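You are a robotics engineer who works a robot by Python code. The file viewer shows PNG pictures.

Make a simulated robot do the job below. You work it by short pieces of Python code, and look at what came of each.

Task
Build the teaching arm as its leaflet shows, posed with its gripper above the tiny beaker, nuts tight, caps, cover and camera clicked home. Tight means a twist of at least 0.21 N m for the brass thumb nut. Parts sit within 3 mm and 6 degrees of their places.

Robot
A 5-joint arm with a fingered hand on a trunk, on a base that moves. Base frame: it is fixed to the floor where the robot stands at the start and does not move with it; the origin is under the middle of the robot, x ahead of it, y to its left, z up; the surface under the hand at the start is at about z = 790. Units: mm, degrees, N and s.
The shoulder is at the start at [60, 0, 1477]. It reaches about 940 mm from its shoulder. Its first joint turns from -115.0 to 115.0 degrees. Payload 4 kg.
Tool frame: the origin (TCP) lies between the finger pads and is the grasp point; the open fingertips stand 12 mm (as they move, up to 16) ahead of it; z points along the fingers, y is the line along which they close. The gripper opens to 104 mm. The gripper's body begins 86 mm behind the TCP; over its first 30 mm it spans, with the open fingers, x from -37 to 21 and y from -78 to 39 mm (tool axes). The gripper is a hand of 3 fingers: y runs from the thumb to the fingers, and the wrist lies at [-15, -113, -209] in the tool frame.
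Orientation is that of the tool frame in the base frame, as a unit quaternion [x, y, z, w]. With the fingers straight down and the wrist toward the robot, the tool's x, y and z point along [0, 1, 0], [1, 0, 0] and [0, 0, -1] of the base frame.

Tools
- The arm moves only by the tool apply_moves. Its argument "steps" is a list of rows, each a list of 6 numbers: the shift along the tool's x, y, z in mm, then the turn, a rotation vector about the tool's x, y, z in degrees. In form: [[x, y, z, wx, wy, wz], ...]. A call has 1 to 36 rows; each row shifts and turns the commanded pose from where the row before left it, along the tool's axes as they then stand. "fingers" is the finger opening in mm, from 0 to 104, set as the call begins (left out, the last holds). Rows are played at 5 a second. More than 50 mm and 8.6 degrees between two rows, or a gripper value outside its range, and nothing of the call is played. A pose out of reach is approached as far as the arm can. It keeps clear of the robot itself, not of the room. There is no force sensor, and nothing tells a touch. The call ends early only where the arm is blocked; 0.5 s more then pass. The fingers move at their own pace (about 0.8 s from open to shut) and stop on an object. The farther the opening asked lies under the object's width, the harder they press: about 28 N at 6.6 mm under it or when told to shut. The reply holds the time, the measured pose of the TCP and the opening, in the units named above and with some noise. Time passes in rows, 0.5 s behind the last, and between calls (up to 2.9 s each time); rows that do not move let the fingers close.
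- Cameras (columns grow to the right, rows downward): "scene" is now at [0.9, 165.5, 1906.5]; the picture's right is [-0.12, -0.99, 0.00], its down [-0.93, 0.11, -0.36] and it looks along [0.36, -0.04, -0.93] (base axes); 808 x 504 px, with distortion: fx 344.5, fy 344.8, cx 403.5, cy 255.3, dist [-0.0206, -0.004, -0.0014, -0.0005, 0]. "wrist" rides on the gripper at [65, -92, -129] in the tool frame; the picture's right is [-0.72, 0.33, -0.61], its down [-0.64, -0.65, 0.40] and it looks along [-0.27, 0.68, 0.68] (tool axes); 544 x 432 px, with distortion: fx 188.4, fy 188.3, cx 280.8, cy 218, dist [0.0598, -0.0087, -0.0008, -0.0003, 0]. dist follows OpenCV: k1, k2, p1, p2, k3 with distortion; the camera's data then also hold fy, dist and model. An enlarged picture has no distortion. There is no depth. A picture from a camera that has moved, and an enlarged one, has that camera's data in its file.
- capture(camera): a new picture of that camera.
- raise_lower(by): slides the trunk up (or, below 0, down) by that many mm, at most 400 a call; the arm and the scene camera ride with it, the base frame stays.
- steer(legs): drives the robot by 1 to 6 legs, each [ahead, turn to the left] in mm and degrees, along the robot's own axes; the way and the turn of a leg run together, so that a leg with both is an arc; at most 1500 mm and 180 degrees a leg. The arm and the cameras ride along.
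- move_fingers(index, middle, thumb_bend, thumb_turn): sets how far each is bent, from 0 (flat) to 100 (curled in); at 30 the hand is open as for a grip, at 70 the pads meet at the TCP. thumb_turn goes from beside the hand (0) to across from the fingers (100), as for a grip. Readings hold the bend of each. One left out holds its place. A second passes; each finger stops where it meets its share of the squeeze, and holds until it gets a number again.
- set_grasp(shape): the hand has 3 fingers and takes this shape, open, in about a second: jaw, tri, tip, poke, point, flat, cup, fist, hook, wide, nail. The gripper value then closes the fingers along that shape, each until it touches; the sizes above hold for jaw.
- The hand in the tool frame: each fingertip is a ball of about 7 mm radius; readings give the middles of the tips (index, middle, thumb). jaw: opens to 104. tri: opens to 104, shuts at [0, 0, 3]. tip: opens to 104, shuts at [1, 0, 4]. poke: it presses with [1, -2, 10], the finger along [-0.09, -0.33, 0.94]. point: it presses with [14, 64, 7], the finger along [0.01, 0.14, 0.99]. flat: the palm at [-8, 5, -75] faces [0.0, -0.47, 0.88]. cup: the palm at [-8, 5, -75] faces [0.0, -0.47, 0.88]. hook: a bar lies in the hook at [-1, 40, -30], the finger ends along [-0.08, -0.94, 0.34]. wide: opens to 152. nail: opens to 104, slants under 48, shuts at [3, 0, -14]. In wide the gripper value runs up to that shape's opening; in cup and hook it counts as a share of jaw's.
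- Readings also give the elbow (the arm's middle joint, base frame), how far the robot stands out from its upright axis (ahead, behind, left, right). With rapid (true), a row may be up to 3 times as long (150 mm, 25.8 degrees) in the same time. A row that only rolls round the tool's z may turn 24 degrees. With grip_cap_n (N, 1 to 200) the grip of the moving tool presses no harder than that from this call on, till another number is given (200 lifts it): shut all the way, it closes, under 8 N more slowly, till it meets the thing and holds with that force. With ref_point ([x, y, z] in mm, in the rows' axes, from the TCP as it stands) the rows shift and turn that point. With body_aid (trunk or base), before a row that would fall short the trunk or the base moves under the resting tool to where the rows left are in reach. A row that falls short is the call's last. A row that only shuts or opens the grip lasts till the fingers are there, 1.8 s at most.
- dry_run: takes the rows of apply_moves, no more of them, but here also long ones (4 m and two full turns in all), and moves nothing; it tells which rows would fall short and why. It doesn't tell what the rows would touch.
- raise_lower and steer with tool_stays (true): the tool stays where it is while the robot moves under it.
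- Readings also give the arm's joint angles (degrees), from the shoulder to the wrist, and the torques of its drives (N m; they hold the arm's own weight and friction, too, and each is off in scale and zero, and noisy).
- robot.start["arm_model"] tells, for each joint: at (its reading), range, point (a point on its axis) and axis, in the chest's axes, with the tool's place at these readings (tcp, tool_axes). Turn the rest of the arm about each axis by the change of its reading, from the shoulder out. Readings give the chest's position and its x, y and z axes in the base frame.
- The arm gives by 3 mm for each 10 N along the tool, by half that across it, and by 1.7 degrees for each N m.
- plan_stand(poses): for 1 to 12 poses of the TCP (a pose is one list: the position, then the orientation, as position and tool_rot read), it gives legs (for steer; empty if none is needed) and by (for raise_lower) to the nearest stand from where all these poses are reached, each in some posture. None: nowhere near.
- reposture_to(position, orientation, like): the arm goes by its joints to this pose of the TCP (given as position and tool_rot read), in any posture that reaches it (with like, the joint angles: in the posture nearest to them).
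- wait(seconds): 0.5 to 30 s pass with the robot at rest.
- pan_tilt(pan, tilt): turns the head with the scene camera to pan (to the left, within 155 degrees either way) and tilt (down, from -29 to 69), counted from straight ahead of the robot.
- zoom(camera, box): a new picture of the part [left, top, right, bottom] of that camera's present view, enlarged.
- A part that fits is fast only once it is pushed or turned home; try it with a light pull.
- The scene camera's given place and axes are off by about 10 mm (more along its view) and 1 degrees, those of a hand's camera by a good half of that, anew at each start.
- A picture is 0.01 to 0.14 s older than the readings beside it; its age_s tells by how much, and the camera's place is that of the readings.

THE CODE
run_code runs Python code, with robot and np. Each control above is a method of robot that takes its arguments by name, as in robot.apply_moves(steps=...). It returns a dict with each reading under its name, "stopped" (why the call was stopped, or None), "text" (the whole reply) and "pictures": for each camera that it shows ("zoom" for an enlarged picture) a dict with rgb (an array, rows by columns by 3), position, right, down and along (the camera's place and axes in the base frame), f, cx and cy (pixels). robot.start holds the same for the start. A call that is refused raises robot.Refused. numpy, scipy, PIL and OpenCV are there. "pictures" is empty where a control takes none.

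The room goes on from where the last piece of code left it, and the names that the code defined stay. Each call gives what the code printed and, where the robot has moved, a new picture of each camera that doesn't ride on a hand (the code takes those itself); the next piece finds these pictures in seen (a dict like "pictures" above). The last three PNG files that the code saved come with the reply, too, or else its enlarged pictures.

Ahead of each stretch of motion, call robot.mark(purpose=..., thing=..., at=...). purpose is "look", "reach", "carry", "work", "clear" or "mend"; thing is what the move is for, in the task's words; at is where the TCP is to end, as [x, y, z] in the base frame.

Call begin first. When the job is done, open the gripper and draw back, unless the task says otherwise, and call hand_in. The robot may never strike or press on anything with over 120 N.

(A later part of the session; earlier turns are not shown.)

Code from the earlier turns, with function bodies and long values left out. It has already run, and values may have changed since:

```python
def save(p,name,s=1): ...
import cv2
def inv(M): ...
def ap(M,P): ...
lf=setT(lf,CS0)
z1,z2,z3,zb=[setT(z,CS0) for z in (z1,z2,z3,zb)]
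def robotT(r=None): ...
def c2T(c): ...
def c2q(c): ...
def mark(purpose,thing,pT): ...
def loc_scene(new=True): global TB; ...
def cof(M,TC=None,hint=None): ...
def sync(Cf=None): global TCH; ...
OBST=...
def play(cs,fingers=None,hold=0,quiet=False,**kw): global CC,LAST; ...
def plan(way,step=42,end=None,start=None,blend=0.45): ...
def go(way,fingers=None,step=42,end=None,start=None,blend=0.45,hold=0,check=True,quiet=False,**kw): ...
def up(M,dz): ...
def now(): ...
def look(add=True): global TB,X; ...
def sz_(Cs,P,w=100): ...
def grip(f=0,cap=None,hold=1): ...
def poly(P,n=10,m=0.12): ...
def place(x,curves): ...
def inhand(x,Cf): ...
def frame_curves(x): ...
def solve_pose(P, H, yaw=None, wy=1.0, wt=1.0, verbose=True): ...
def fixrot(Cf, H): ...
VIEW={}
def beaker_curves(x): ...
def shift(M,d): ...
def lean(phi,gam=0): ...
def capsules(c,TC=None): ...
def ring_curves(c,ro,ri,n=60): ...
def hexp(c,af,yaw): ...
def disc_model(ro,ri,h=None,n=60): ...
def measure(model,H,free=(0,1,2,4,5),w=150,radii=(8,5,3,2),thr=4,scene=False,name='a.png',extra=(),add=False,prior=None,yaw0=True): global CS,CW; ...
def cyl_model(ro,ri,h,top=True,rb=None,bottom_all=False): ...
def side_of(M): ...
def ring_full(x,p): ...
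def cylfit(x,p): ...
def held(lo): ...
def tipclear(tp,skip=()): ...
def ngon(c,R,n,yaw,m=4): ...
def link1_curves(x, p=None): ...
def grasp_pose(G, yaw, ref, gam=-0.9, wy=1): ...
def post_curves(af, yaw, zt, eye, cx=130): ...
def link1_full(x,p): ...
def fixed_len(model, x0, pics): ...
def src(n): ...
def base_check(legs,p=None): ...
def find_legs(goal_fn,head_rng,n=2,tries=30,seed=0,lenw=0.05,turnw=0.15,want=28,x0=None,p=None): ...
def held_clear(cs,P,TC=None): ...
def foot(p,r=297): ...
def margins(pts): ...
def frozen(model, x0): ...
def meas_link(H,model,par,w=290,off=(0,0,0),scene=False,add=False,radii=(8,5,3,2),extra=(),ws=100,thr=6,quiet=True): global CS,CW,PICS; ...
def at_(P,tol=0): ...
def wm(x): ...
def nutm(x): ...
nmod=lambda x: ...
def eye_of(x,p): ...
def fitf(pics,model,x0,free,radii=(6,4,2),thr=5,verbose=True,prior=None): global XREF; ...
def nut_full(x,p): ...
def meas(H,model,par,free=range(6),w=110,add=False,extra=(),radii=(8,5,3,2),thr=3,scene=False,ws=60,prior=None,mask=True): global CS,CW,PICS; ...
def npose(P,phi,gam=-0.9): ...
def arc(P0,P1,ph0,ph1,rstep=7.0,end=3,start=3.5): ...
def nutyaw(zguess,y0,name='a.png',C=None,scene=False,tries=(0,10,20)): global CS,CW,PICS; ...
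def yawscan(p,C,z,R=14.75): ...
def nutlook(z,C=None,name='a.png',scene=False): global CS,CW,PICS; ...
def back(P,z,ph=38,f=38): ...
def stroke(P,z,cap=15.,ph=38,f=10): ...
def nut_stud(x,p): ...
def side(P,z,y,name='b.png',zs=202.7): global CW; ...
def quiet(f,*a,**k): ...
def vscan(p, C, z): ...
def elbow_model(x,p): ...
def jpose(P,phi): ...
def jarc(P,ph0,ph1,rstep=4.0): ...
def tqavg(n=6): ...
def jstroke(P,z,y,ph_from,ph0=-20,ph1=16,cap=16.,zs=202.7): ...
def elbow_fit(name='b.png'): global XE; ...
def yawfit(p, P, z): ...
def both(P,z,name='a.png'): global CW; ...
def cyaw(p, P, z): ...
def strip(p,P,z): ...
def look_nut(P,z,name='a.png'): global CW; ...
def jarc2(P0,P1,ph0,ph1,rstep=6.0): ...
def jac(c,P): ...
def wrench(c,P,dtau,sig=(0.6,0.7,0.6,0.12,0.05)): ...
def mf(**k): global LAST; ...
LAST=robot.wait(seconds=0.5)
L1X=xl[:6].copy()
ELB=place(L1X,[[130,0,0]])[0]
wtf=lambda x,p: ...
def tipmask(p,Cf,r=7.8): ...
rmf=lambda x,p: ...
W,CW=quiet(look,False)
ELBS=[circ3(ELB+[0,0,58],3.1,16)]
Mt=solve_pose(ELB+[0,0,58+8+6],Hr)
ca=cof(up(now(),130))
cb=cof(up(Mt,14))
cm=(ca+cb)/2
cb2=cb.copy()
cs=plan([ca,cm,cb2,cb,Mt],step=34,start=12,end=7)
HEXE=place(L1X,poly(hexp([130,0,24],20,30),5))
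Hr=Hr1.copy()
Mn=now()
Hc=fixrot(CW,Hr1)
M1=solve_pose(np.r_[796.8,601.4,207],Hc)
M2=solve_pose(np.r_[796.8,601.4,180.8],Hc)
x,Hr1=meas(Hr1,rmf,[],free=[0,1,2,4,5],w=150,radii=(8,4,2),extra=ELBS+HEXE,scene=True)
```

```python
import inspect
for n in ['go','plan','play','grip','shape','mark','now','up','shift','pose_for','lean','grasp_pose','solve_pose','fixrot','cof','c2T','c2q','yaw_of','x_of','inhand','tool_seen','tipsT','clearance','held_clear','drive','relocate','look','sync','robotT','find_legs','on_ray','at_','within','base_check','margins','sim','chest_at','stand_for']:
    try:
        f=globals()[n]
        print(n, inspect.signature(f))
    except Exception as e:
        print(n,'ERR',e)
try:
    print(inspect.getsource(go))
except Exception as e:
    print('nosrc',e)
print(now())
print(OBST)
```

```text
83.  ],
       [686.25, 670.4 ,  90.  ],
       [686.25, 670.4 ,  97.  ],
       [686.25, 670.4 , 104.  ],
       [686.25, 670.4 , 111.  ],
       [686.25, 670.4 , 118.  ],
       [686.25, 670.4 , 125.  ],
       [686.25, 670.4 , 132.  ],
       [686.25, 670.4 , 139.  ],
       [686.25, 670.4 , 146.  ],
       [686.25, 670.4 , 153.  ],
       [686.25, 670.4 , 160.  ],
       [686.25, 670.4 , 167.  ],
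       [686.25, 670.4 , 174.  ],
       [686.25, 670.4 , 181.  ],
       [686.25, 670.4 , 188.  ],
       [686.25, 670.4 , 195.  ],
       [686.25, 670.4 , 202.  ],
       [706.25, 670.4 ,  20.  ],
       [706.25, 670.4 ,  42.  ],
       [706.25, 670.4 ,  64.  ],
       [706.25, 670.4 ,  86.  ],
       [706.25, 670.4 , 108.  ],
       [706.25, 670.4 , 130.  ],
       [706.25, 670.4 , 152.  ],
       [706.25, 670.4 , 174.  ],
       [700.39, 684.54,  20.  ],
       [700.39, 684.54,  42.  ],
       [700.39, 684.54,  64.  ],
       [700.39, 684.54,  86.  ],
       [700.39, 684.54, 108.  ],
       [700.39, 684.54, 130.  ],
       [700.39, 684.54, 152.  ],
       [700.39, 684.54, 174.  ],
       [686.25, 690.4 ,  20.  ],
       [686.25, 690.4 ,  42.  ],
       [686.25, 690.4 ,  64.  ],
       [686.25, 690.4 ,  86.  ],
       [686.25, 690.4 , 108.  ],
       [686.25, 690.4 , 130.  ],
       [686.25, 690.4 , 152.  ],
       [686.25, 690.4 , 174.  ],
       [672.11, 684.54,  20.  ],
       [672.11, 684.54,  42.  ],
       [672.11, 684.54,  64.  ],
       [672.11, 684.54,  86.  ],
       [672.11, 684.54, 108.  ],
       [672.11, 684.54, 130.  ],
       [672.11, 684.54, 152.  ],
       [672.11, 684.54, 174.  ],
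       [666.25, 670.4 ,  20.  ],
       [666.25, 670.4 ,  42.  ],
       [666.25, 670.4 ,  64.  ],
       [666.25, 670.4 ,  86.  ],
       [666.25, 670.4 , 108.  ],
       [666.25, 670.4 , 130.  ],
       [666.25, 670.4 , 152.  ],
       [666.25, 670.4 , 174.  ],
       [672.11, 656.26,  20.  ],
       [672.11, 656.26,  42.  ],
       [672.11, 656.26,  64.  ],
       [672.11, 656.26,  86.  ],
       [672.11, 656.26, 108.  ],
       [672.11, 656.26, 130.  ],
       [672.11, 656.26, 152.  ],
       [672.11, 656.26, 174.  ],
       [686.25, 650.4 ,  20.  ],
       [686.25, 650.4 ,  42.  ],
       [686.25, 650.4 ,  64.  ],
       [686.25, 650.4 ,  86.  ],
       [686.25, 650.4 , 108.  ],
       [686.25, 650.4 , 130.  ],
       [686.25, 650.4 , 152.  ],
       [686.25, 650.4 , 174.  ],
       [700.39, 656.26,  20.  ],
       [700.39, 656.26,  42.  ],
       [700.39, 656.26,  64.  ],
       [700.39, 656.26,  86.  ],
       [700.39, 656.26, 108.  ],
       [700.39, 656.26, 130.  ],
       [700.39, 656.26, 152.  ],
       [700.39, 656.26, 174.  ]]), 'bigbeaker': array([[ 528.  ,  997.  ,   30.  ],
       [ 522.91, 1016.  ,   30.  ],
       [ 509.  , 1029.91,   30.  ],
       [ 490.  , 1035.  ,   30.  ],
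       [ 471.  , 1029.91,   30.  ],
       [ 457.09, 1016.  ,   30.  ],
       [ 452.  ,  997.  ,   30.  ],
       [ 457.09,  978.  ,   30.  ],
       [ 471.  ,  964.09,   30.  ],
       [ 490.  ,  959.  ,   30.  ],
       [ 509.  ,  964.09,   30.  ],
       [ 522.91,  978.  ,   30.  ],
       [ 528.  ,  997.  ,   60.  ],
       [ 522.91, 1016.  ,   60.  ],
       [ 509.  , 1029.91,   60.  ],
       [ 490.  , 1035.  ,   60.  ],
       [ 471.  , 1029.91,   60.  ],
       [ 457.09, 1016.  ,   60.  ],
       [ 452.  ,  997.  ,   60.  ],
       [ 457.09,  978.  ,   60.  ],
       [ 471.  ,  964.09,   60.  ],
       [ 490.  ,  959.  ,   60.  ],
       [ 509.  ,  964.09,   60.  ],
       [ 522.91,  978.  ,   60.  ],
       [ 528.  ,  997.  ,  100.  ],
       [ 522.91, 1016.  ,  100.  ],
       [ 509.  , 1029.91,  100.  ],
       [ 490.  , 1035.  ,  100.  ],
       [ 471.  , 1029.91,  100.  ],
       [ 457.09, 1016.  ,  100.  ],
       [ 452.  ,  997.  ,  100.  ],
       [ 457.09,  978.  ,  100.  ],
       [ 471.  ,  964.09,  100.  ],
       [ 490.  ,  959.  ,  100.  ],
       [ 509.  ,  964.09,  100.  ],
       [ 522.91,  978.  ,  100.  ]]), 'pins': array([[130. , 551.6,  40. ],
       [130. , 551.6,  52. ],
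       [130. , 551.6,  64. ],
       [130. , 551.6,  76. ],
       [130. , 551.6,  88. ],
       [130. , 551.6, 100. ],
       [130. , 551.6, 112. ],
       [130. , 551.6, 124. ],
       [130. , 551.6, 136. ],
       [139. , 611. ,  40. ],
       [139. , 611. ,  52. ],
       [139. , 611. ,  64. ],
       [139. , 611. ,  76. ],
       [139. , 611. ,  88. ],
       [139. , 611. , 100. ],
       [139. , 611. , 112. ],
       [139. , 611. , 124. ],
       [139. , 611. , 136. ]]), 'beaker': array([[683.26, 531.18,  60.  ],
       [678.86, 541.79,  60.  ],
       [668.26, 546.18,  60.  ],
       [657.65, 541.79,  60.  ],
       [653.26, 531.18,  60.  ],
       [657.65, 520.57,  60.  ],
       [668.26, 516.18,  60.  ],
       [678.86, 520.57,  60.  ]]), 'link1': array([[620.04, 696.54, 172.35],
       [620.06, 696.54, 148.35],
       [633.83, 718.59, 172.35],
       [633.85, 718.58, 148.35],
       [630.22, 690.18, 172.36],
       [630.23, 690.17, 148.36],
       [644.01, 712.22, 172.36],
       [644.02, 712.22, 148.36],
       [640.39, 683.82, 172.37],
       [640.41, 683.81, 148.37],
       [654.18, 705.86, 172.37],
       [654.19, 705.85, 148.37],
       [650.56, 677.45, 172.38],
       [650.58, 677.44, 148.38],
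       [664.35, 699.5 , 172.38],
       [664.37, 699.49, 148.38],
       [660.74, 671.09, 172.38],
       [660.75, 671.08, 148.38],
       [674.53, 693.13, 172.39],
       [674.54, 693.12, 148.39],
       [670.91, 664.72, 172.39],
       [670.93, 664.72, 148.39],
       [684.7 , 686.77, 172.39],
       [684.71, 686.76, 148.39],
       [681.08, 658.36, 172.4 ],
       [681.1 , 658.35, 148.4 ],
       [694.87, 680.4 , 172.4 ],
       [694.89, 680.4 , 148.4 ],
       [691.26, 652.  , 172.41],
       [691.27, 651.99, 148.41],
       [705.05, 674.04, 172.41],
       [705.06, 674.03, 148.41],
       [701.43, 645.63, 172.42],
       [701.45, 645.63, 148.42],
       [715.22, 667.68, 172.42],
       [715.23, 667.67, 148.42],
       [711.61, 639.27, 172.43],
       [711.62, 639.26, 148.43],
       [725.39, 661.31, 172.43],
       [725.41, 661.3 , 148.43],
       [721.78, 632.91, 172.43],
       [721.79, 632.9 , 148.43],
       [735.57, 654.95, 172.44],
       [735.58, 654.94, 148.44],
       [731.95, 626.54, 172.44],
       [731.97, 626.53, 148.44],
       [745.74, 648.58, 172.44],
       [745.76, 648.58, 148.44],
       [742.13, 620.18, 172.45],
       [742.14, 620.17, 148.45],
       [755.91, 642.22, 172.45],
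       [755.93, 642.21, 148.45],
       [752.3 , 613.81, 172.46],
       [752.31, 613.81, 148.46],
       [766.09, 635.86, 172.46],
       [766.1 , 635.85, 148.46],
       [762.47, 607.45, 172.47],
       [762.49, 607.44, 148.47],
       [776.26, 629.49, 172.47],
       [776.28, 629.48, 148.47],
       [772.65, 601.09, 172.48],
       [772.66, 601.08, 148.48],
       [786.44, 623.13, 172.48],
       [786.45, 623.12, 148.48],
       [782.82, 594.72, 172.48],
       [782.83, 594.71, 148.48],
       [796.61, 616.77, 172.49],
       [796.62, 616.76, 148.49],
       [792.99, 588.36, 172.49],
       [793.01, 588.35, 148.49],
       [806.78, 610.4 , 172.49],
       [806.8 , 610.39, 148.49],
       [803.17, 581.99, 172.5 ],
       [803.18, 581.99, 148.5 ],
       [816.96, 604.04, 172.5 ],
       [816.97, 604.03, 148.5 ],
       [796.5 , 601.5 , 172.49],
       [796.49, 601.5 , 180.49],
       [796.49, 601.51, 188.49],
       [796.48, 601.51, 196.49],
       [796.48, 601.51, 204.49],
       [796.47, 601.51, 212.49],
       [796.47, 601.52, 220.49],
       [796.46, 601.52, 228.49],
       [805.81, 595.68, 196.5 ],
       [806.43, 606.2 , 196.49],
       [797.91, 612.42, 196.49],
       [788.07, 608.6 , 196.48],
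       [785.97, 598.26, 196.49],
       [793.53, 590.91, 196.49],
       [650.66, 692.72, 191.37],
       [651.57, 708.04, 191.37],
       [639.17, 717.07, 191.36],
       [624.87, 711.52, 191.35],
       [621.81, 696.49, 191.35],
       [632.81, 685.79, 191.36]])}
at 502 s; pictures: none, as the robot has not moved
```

```python
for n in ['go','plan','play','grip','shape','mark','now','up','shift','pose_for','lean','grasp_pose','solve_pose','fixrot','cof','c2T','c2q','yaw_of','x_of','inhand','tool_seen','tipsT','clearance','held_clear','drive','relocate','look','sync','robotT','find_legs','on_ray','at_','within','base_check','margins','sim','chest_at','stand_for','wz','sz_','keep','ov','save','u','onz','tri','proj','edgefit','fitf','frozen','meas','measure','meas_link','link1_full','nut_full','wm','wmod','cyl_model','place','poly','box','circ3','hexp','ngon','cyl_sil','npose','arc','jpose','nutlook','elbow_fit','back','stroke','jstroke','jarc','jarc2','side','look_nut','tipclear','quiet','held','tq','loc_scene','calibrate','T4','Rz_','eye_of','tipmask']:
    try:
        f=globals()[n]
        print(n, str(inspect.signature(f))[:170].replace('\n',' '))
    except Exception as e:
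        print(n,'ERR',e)
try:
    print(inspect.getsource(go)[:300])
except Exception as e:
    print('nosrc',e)
print(now())
print(list(VIEW.keys()))
```

```text
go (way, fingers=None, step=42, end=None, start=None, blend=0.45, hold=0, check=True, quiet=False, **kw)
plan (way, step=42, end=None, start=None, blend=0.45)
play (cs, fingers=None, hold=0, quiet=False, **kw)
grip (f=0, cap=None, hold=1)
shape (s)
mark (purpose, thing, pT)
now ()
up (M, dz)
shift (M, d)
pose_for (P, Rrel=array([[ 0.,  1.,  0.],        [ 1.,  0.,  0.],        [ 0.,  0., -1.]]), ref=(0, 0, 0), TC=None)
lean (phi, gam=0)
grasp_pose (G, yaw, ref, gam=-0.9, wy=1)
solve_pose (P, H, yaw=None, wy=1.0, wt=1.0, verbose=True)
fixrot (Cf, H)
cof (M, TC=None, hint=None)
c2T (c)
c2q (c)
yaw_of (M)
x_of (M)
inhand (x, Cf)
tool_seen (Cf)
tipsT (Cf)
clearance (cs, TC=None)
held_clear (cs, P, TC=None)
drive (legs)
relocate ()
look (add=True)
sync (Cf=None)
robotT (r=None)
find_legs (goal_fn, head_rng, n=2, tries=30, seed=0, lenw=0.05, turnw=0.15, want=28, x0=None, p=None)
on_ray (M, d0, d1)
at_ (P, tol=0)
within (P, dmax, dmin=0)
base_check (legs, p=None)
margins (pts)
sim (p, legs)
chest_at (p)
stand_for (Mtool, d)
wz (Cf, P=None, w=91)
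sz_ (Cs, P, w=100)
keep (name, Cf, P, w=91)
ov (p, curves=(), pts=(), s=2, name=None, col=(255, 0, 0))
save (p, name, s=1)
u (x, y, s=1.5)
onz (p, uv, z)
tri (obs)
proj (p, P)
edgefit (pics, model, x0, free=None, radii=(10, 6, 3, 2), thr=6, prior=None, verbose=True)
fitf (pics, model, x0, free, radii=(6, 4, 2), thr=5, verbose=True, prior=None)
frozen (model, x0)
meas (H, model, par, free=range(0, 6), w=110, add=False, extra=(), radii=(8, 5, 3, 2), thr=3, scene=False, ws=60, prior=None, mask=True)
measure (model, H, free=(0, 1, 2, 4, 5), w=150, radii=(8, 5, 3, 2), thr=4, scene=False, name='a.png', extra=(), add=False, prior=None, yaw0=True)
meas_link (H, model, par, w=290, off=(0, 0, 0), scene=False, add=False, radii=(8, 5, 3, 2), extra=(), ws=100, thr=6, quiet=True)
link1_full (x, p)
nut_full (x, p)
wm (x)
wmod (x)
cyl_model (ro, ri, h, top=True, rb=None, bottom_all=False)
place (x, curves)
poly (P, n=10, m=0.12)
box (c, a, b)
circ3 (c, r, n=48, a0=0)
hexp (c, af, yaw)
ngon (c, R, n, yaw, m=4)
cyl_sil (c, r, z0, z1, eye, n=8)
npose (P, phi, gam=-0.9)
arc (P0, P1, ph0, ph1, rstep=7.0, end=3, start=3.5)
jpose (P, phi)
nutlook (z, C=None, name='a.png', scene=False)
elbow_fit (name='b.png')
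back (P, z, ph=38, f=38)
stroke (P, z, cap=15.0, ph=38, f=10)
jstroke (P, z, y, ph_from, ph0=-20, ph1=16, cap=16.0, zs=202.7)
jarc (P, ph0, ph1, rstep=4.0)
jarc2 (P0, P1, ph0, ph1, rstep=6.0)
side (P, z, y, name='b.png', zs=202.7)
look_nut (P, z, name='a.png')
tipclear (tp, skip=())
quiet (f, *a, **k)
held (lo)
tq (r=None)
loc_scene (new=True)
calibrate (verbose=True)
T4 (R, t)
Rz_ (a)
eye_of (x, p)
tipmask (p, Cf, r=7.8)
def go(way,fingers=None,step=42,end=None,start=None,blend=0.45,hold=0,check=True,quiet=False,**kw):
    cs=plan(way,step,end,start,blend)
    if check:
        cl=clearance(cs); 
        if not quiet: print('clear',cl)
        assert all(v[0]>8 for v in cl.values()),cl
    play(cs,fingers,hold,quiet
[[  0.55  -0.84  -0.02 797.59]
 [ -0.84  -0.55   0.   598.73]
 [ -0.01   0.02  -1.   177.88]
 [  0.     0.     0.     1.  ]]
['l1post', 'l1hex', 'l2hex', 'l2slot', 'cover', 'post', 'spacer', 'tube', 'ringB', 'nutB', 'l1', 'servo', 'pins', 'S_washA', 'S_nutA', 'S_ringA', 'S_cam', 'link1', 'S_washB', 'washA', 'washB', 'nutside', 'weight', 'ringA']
at 502 s; pictures: none, as the robot has not moved
```

```python
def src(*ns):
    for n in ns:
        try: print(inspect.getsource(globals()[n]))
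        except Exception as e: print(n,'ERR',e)
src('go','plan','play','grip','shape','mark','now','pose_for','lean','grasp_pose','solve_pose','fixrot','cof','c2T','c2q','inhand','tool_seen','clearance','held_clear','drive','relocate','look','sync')
```

```text
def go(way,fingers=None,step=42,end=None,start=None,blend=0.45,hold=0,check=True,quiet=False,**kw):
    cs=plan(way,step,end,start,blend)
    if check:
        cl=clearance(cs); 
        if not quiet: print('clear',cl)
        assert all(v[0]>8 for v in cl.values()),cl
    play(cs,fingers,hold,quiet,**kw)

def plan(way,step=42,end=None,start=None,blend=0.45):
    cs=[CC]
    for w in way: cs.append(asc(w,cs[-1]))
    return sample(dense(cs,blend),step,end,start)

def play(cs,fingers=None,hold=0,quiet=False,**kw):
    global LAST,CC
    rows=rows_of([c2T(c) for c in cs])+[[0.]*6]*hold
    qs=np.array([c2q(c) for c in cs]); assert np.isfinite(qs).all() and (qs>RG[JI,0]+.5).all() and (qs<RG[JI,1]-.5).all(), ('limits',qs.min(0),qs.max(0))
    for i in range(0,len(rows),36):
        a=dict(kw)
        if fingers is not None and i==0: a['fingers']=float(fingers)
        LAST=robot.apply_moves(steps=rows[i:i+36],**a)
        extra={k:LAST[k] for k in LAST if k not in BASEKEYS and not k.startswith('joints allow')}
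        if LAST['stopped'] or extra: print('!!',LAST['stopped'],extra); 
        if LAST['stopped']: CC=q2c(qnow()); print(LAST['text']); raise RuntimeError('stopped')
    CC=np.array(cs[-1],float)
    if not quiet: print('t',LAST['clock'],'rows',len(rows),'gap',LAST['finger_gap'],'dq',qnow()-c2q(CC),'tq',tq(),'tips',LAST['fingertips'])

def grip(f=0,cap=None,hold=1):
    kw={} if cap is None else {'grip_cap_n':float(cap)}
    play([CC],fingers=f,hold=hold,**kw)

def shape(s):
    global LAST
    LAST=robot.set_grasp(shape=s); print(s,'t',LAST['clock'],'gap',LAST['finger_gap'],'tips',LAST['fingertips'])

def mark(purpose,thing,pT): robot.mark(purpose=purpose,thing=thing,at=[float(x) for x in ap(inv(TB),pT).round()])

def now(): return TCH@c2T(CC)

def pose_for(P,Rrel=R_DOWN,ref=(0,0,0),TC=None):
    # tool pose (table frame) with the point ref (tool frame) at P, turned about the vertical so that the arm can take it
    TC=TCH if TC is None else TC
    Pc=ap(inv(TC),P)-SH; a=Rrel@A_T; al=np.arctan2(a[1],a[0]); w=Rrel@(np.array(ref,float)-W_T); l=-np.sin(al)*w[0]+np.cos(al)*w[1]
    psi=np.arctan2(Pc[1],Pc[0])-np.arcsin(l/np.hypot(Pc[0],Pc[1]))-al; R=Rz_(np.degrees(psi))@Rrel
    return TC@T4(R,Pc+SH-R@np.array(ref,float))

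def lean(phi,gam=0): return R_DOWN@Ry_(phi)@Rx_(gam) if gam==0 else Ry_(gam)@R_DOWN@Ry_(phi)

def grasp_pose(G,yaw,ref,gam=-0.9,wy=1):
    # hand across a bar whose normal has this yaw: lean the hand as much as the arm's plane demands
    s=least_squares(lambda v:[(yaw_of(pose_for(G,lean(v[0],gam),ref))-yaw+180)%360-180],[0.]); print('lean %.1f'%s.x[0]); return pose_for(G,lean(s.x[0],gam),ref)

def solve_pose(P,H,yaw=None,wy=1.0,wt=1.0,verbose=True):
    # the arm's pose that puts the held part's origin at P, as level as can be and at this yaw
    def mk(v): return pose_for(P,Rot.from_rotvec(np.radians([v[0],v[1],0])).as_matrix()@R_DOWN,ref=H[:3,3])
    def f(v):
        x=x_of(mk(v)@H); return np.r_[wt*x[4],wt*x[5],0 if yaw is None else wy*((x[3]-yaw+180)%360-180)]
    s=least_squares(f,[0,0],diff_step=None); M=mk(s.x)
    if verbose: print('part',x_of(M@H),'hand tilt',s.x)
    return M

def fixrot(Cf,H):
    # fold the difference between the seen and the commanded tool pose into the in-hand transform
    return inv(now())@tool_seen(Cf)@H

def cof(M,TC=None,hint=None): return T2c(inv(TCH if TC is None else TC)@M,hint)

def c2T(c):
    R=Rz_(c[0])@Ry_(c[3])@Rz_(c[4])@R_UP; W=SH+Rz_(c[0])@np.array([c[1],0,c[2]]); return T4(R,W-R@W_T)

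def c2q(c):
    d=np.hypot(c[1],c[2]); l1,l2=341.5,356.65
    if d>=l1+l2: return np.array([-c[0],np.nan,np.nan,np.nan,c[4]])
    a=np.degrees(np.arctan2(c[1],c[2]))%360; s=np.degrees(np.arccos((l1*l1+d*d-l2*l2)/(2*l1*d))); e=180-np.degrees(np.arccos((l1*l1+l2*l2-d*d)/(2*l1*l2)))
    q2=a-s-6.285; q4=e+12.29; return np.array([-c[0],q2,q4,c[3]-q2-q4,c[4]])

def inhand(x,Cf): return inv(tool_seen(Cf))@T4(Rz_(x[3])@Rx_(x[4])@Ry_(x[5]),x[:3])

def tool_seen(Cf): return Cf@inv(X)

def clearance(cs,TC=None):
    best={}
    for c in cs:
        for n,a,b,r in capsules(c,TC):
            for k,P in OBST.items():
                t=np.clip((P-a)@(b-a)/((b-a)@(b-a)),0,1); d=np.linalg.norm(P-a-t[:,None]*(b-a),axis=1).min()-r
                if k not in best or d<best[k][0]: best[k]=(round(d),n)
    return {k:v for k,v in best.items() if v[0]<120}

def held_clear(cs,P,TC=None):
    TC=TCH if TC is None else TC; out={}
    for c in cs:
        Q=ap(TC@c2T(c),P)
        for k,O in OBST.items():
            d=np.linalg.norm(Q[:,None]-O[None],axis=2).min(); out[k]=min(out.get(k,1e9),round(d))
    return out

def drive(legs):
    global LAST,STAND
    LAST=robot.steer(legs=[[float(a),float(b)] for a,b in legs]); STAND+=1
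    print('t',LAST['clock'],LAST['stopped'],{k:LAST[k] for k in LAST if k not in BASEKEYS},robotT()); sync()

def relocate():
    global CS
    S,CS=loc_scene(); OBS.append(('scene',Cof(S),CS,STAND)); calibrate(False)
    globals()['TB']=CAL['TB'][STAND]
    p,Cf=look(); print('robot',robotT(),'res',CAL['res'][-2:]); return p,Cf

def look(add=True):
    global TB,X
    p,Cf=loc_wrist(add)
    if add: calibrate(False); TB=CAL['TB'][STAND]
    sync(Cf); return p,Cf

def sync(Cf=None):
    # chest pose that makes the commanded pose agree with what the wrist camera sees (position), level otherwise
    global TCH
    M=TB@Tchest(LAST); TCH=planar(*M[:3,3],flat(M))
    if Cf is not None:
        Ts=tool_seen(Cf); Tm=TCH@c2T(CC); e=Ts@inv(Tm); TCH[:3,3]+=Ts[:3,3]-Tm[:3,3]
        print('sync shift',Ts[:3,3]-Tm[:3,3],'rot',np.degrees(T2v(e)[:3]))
at 502 s; pictures: none, as the robot has not moved
```

```python
import os,glob
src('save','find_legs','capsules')
print(os.getcwd(),glob.glob('*'))
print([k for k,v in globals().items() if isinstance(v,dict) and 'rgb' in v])
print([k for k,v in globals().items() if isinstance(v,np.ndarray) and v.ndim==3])
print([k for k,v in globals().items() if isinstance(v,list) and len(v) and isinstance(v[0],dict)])
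S,CS=quiet(loc_scene)
save(S,'a.png',1.5)
```

```text
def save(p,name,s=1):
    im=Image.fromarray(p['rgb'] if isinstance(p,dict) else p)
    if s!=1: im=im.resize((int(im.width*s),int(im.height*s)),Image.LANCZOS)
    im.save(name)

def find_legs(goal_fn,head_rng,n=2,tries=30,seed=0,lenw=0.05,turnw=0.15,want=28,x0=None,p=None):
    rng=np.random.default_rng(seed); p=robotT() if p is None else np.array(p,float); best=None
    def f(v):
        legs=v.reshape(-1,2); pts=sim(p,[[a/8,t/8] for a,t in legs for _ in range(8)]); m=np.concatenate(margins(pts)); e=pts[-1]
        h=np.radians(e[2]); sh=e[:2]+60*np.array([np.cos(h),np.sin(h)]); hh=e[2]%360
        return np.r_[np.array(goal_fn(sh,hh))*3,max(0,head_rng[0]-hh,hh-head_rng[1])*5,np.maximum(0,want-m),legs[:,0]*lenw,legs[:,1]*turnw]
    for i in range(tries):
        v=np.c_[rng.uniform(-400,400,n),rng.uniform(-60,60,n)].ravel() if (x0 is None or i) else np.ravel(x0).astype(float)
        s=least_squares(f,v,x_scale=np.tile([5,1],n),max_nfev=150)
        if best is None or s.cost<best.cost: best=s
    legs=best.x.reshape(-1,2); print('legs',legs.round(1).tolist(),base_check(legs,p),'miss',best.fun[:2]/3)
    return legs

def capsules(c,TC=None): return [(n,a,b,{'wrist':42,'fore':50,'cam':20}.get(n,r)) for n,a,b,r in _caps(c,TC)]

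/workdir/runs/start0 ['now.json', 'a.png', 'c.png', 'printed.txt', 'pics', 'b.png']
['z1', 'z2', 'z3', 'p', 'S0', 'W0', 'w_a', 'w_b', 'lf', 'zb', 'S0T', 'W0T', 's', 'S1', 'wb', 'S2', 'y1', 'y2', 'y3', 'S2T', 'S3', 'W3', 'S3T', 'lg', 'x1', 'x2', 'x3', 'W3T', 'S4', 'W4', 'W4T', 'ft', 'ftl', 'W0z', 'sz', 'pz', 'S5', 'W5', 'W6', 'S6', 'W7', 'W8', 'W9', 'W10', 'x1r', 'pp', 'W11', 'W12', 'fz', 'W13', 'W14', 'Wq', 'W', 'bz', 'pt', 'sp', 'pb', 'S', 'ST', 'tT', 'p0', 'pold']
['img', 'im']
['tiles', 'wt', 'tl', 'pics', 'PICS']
at 502 s; pictures: a.png
```

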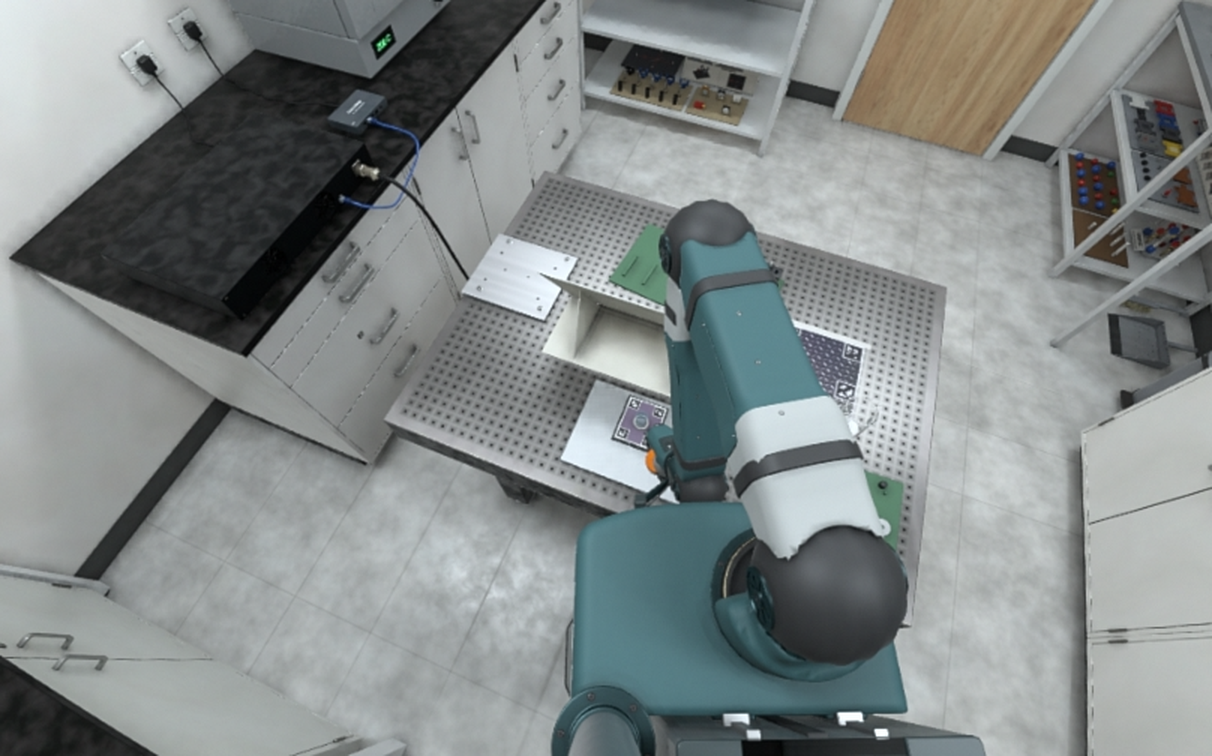

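```python
print(glob.glob('pics/*')[:20],len(glob.glob('pics/*')))
for k in ['z1','z2','z3','lf','zb','y1','y2','y3','x1','x2','x3','lg']: print(k,globals()[k]['rgb'].shape)
save(lf,'a.png',1.5); save(z1,'b.png',1.5); save(z2,'c.png',1.5)
```

```text
['pics/1115_zoom.png', 'pics/669_zoom.json', 'pics/1725_zoom.png', 'pics/485_wrist.png', 'pics/1131_zoom.json', 'pics/1313_zoom.json', 'pics/1545_wrist.json', 'pics/645_scene.json', 'pics/1369_zoom.json', 'pics/106_zoom.png', 'pics/2050_zoom.png', 'pics/1073_zoom.json', 'pics/1919_zoom.png', 'pics/1147_zoom.png', 'pics/001_scene.png', 'pics/1429_zoom.json', 'pics/122_zoom.png', 'pics/366_zoom.png', 'pics/624_zoom.json', 'pics/458_zoom.json'] 4108
z1 (507, 808, 3)
z2 (507, 808, 3)
z3 (507, 808, 3)
lf (507, 808, 3)
zb (507, 808, 3)
y1 (507, 808, 3)
y2 (507, 808, 3)
y3 (507, 808, 3)
x1 (507, 808, 3)
x2 (507, 808, 3)
x3 (507, 808, 3)
lg (507, 808, 3)
at 502 s; pictures: a.png, b.png, c.png
```

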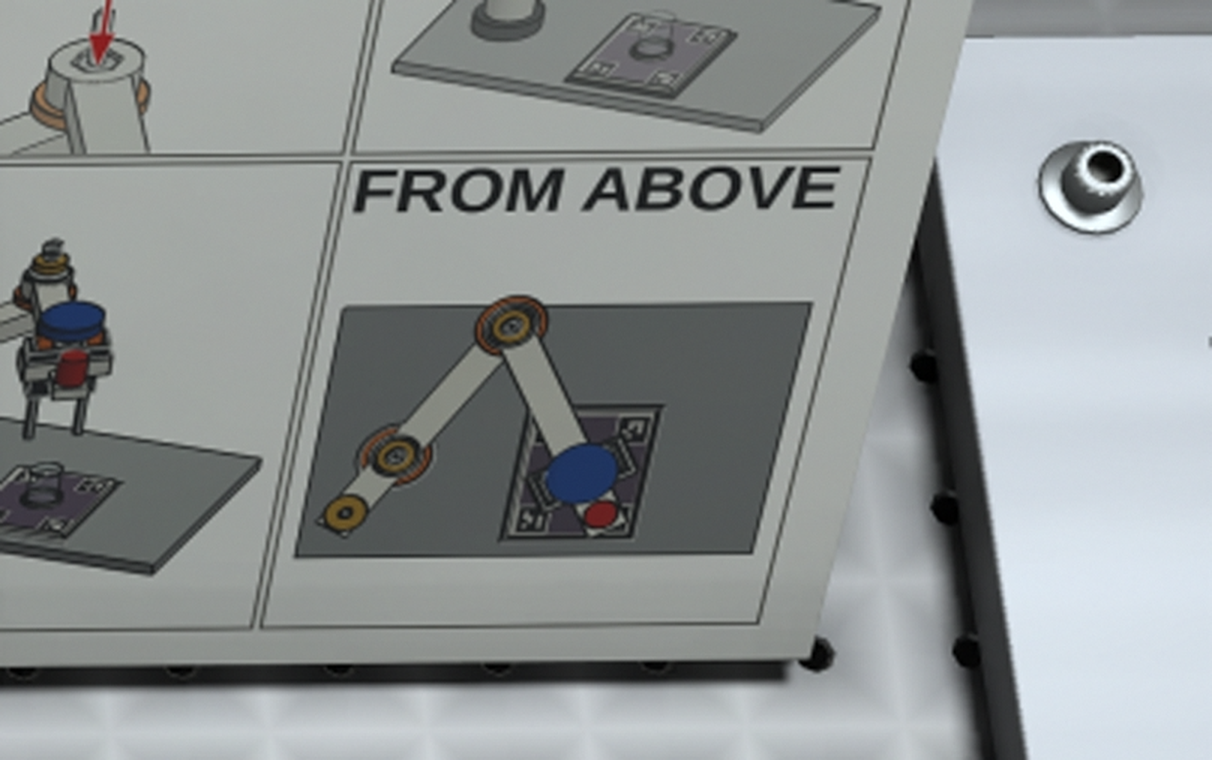

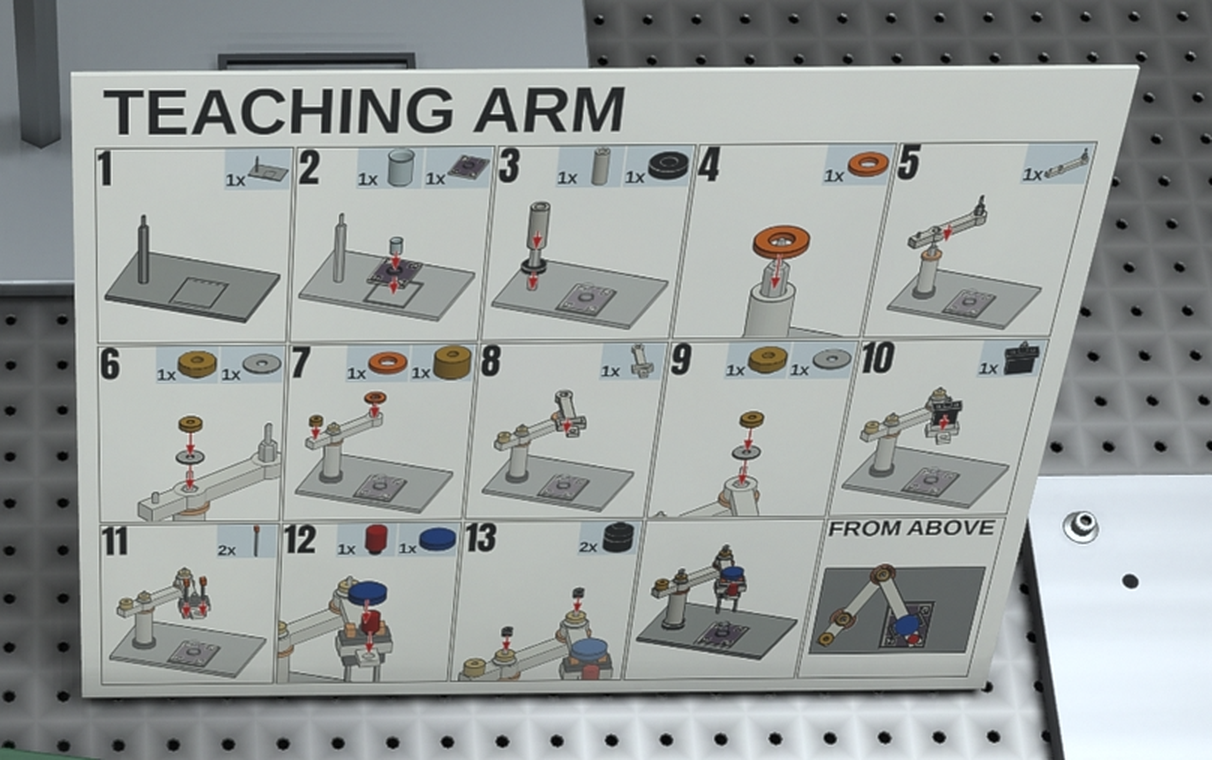

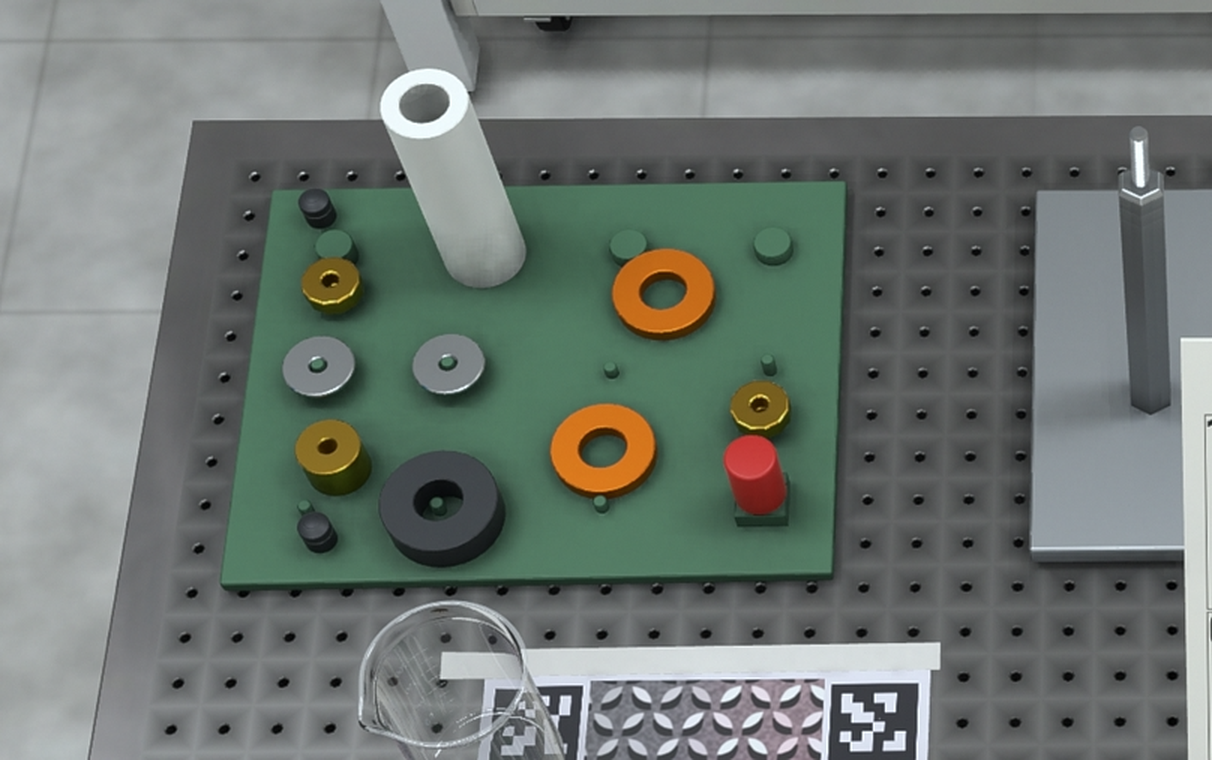

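```python
def mont(ps,w=600,cols=2,name='a.png'):
    ims=[cv2.resize(p['rgb'] if isinstance(p,dict) else p,(w,int(w*(p['rgb'] if isinstance(p,dict) else p).shape[0]/(p['rgb'] if isinstance(p,dict) else p).shape[1])),interpolation=cv2.INTER_CUBIC) for p in ps]
    h=max(i.shape[0] for i in ims); rows=(len(ims)+cols-1)//cols; out=np.zeros((h*rows,w*cols,3),np.uint8)
    for k,i in enumerate(ims): out[(k//cols)*h:(k//cols)*h+i.shape[0],(k%cols)*w:(k%cols+1)*w]=i
    save(out,name)
for k in ['l2hex','l2slot','servo','pins','cover']: print(k,[(np.array(p['position']).round(),round(p['f'])) for p in VIEW[k]])
mont(VIEW['l2hex']+VIEW['l2slot'],name='a.png'); mont(VIEW['servo']+VIEW['pins']+VIEW['cover'],name='b.png'); save(z3,'c.png',1.5)
```

```text
l2hex [(array([499., 453., 461.]), 1136), (array([478., 439., 465.]), 1132)]
l2slot [(array([499., 453., 461.]), 1033), (array([335., 407., 179.]), 805), (array([478., 439., 465.]), 1038)]
servo [(array([478., 439., 465.]), 1030)]
pins [(array([478., 439., 465.]), 794)]
cover [(array([499., 453., 461.]), 1135)]
at 502 s; pictures: a.png, b.png, c.png
```

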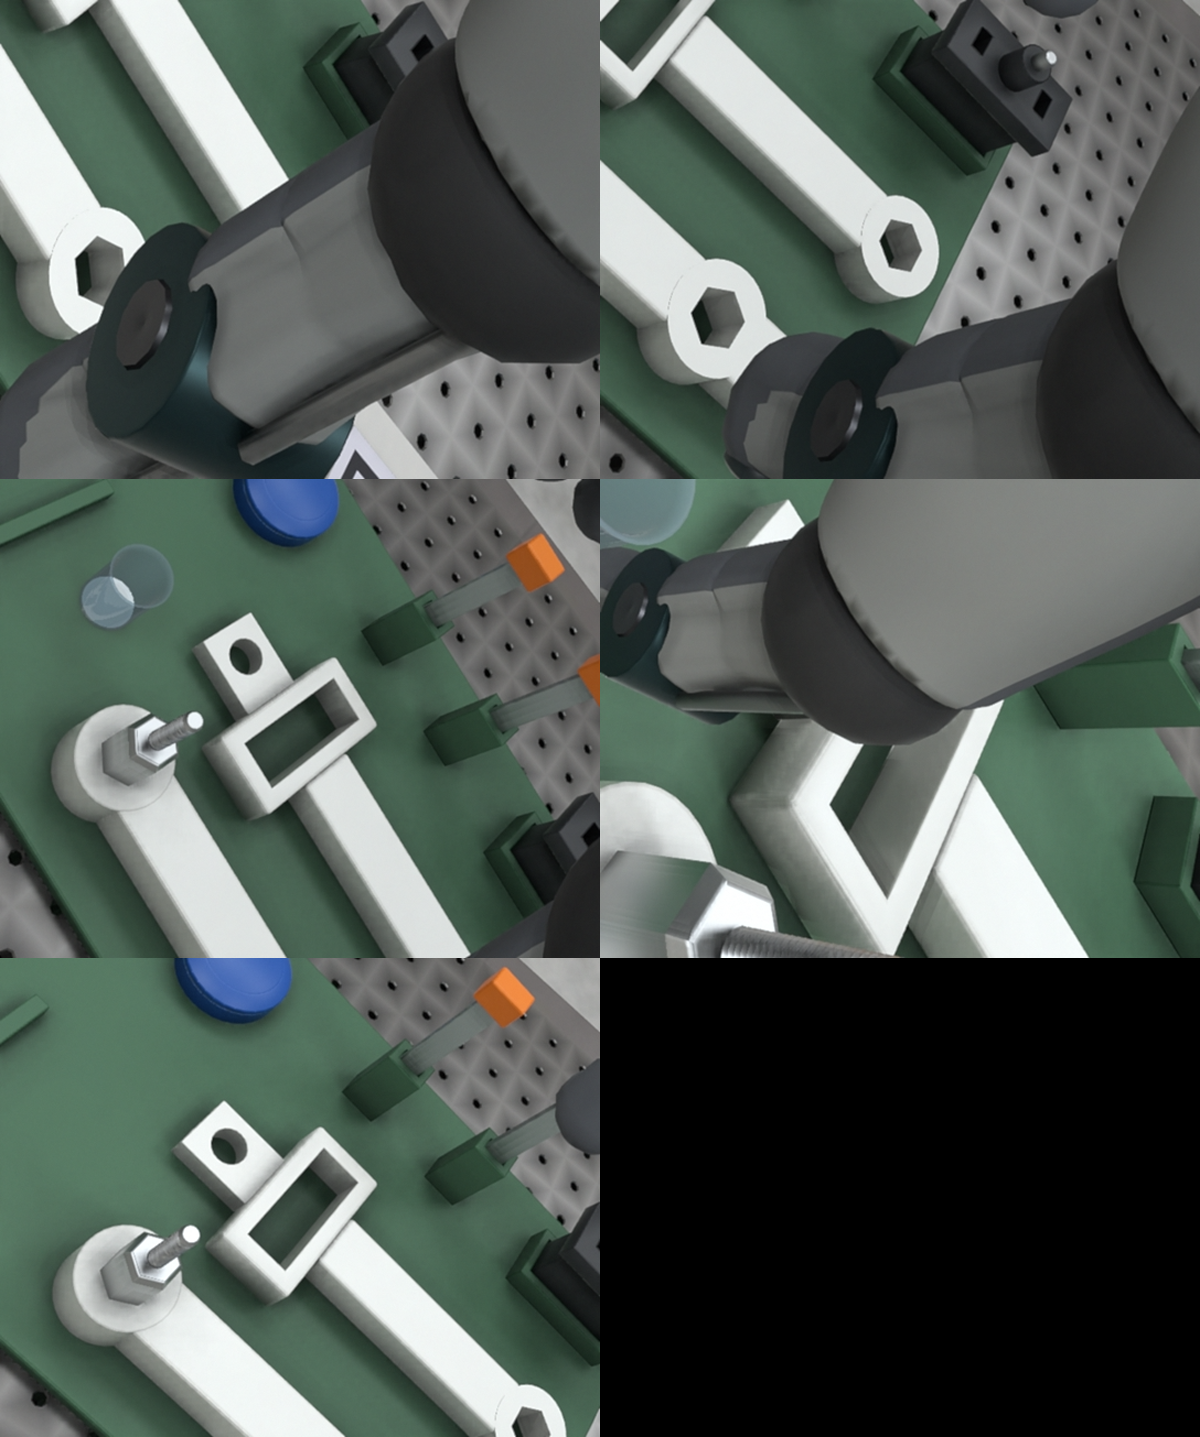

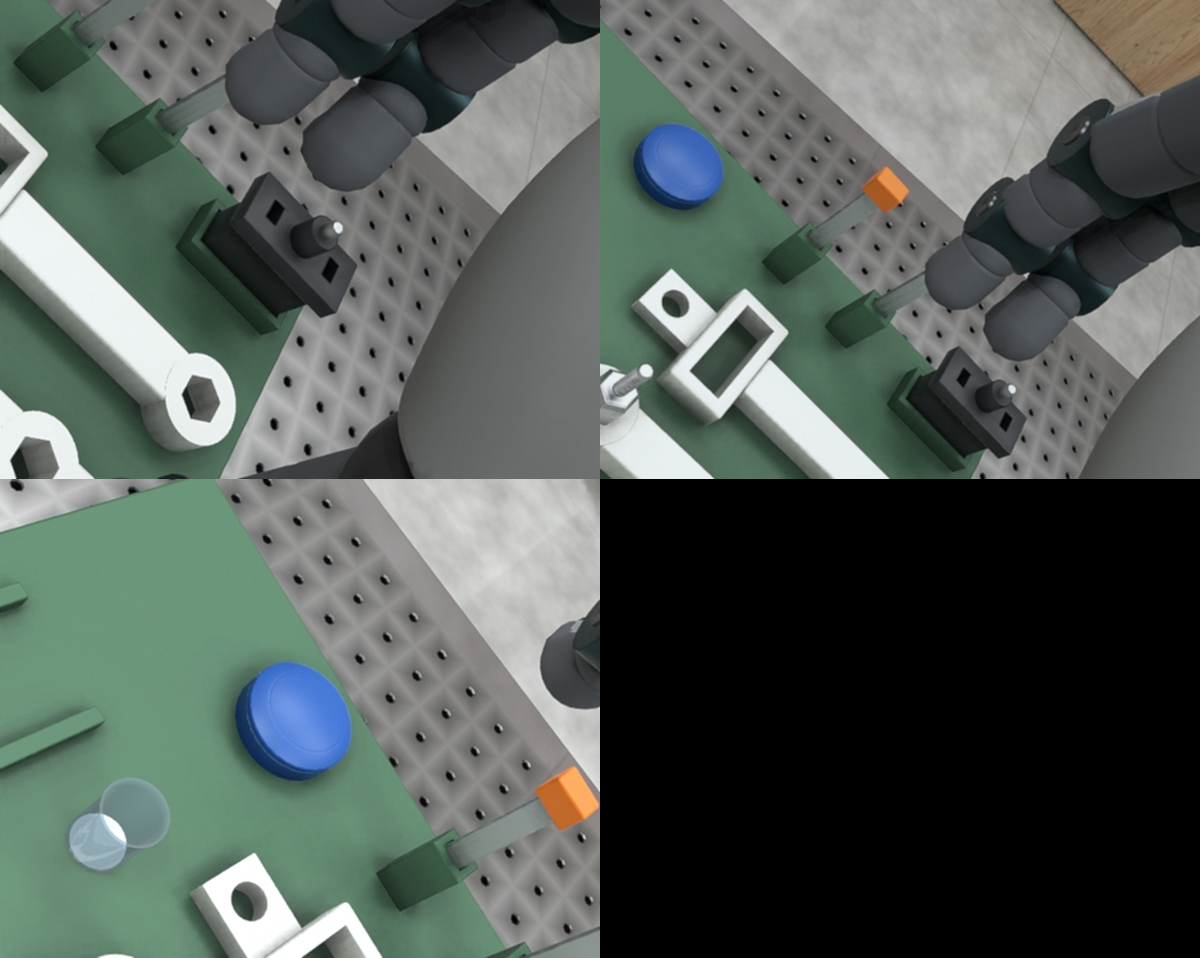

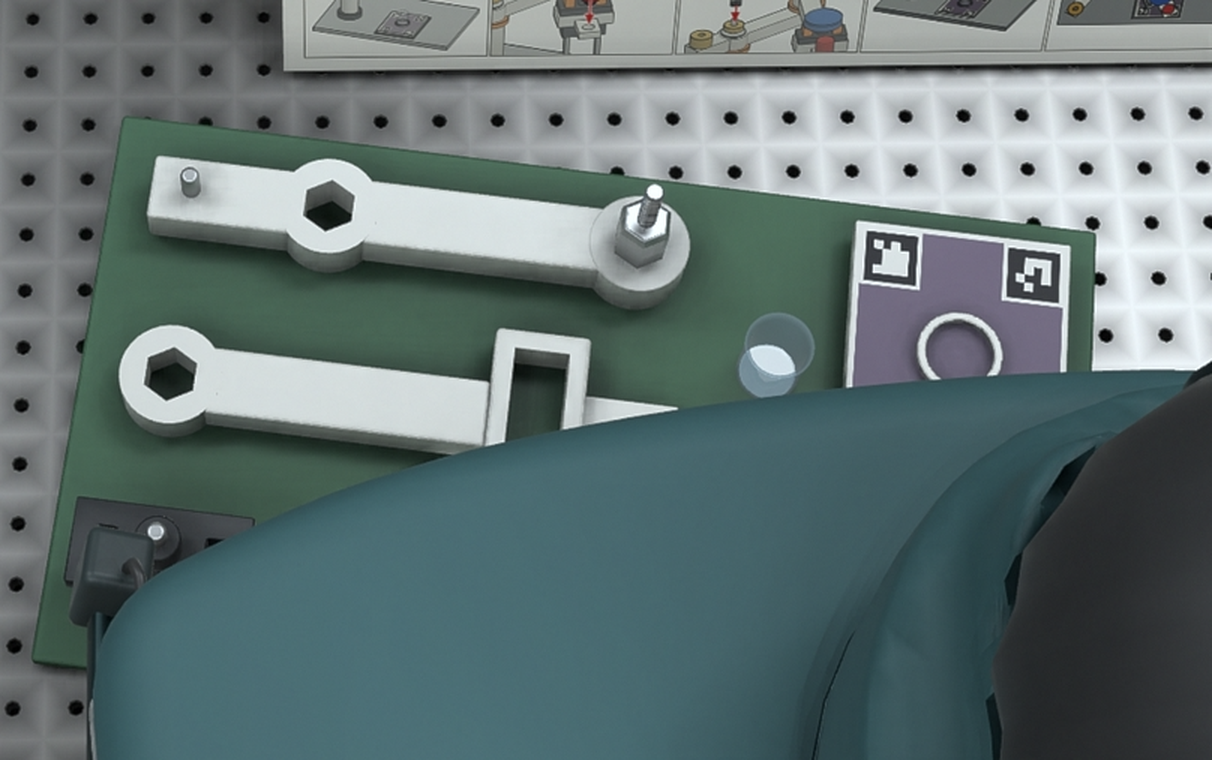

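```python
_m0=margins
def margins(pts):
    lg,dc,b=_m0(pts); x,y,h=pts.T
    cab=np.hypot(np.maximum(0,x-920),np.maximum(0,y+345))-335
    return lg,dc,np.minimum(b,cab)
print(robotT())
for goal in ((822,600),(830,610),(815,585)):
    legs=find_legs(at_(goal,5),(165,215),n=2,tries=12,want=20)
```

```text
[1088.99  785.82 -158.74]
legs [[-55.6, 46.0], [336.6, -52.5]] ({'leg': 10, 'column': 20, 'bench': 149}, array([ 882.52,  610.52, -165.29])) miss [ 0.15 -0.29]
legs [[-55.8, 51.3], [330.2, -61.8]] ({'leg': 10, 'column': 38, 'bench': 151}, array([ 890.95,  616.09, -169.21])) miss [ 0.19 -0.49]
legs [[-55.0, 48.5], [346.8, -56.0]] ({'leg': 10, 'column': 18, 'bench': 151}, array([ 877.8 ,  602.05, -166.25])) miss [0.26 0.16]
at 502 s; pictures: none, as the robot has not moved
```

```python
M0=now(); cc=np.array([-8,330,-128,142.2,0.])
mark('clear','second orange ring',(TCH@c2T(cc))[:3,3])
grip(60,hold=2)
cs=plan([up(M0,79),cc],step=42,start=12,blend=0.35)
print(np.array([(TCH@c2T(c))[:3,3] for c in cs]).round(0)); print(np.array([c2q(c) for c in cs]).max(0))
play(cs)
W,CW=quiet(look); CS=quiet(loc_scene)[1]
save(sz_(CS,[790,600,175],70),'a.png',1.5); save(W,'b.png',1.5)
```

```text
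t 503.5 rows 2 gap 61.3 dq [-0.43 -0.97  0.7   0.49 -0.05] tq [-0.09 -9.85  3.08 -0.74  0.08] tips [[6.0, 36.3, 3.8], [-11.8, 37.6, 4.1], [0.0, -38.0, 2.2]]
[[798. 599. 178.]
 [798. 599. 195.]
 [798. 599. 226.]
 [785. 598. 261.]
 [751. 600. 281.]
 [717. 605. 298.]
 [682. 613. 316.]
 [649. 624. 332.]
 [620. 637. 347.]
 [602. 646. 356.]]
[  8.    82.67 143.85 -32.45   0.  ]
t 506.0 rows 9 gap 61.1 dq [-0.5  -0.94  0.29  0.85  0.2 ] tq [ -0.49 -10.73  -2.17  -0.7    0.01] tips [[6.0, 36.3, 3.8], [-11.8, 37.6, 4.1], [0.0, -38.0, 2.2]]
at 506 s; pictures: scene, a.png, b.png
```

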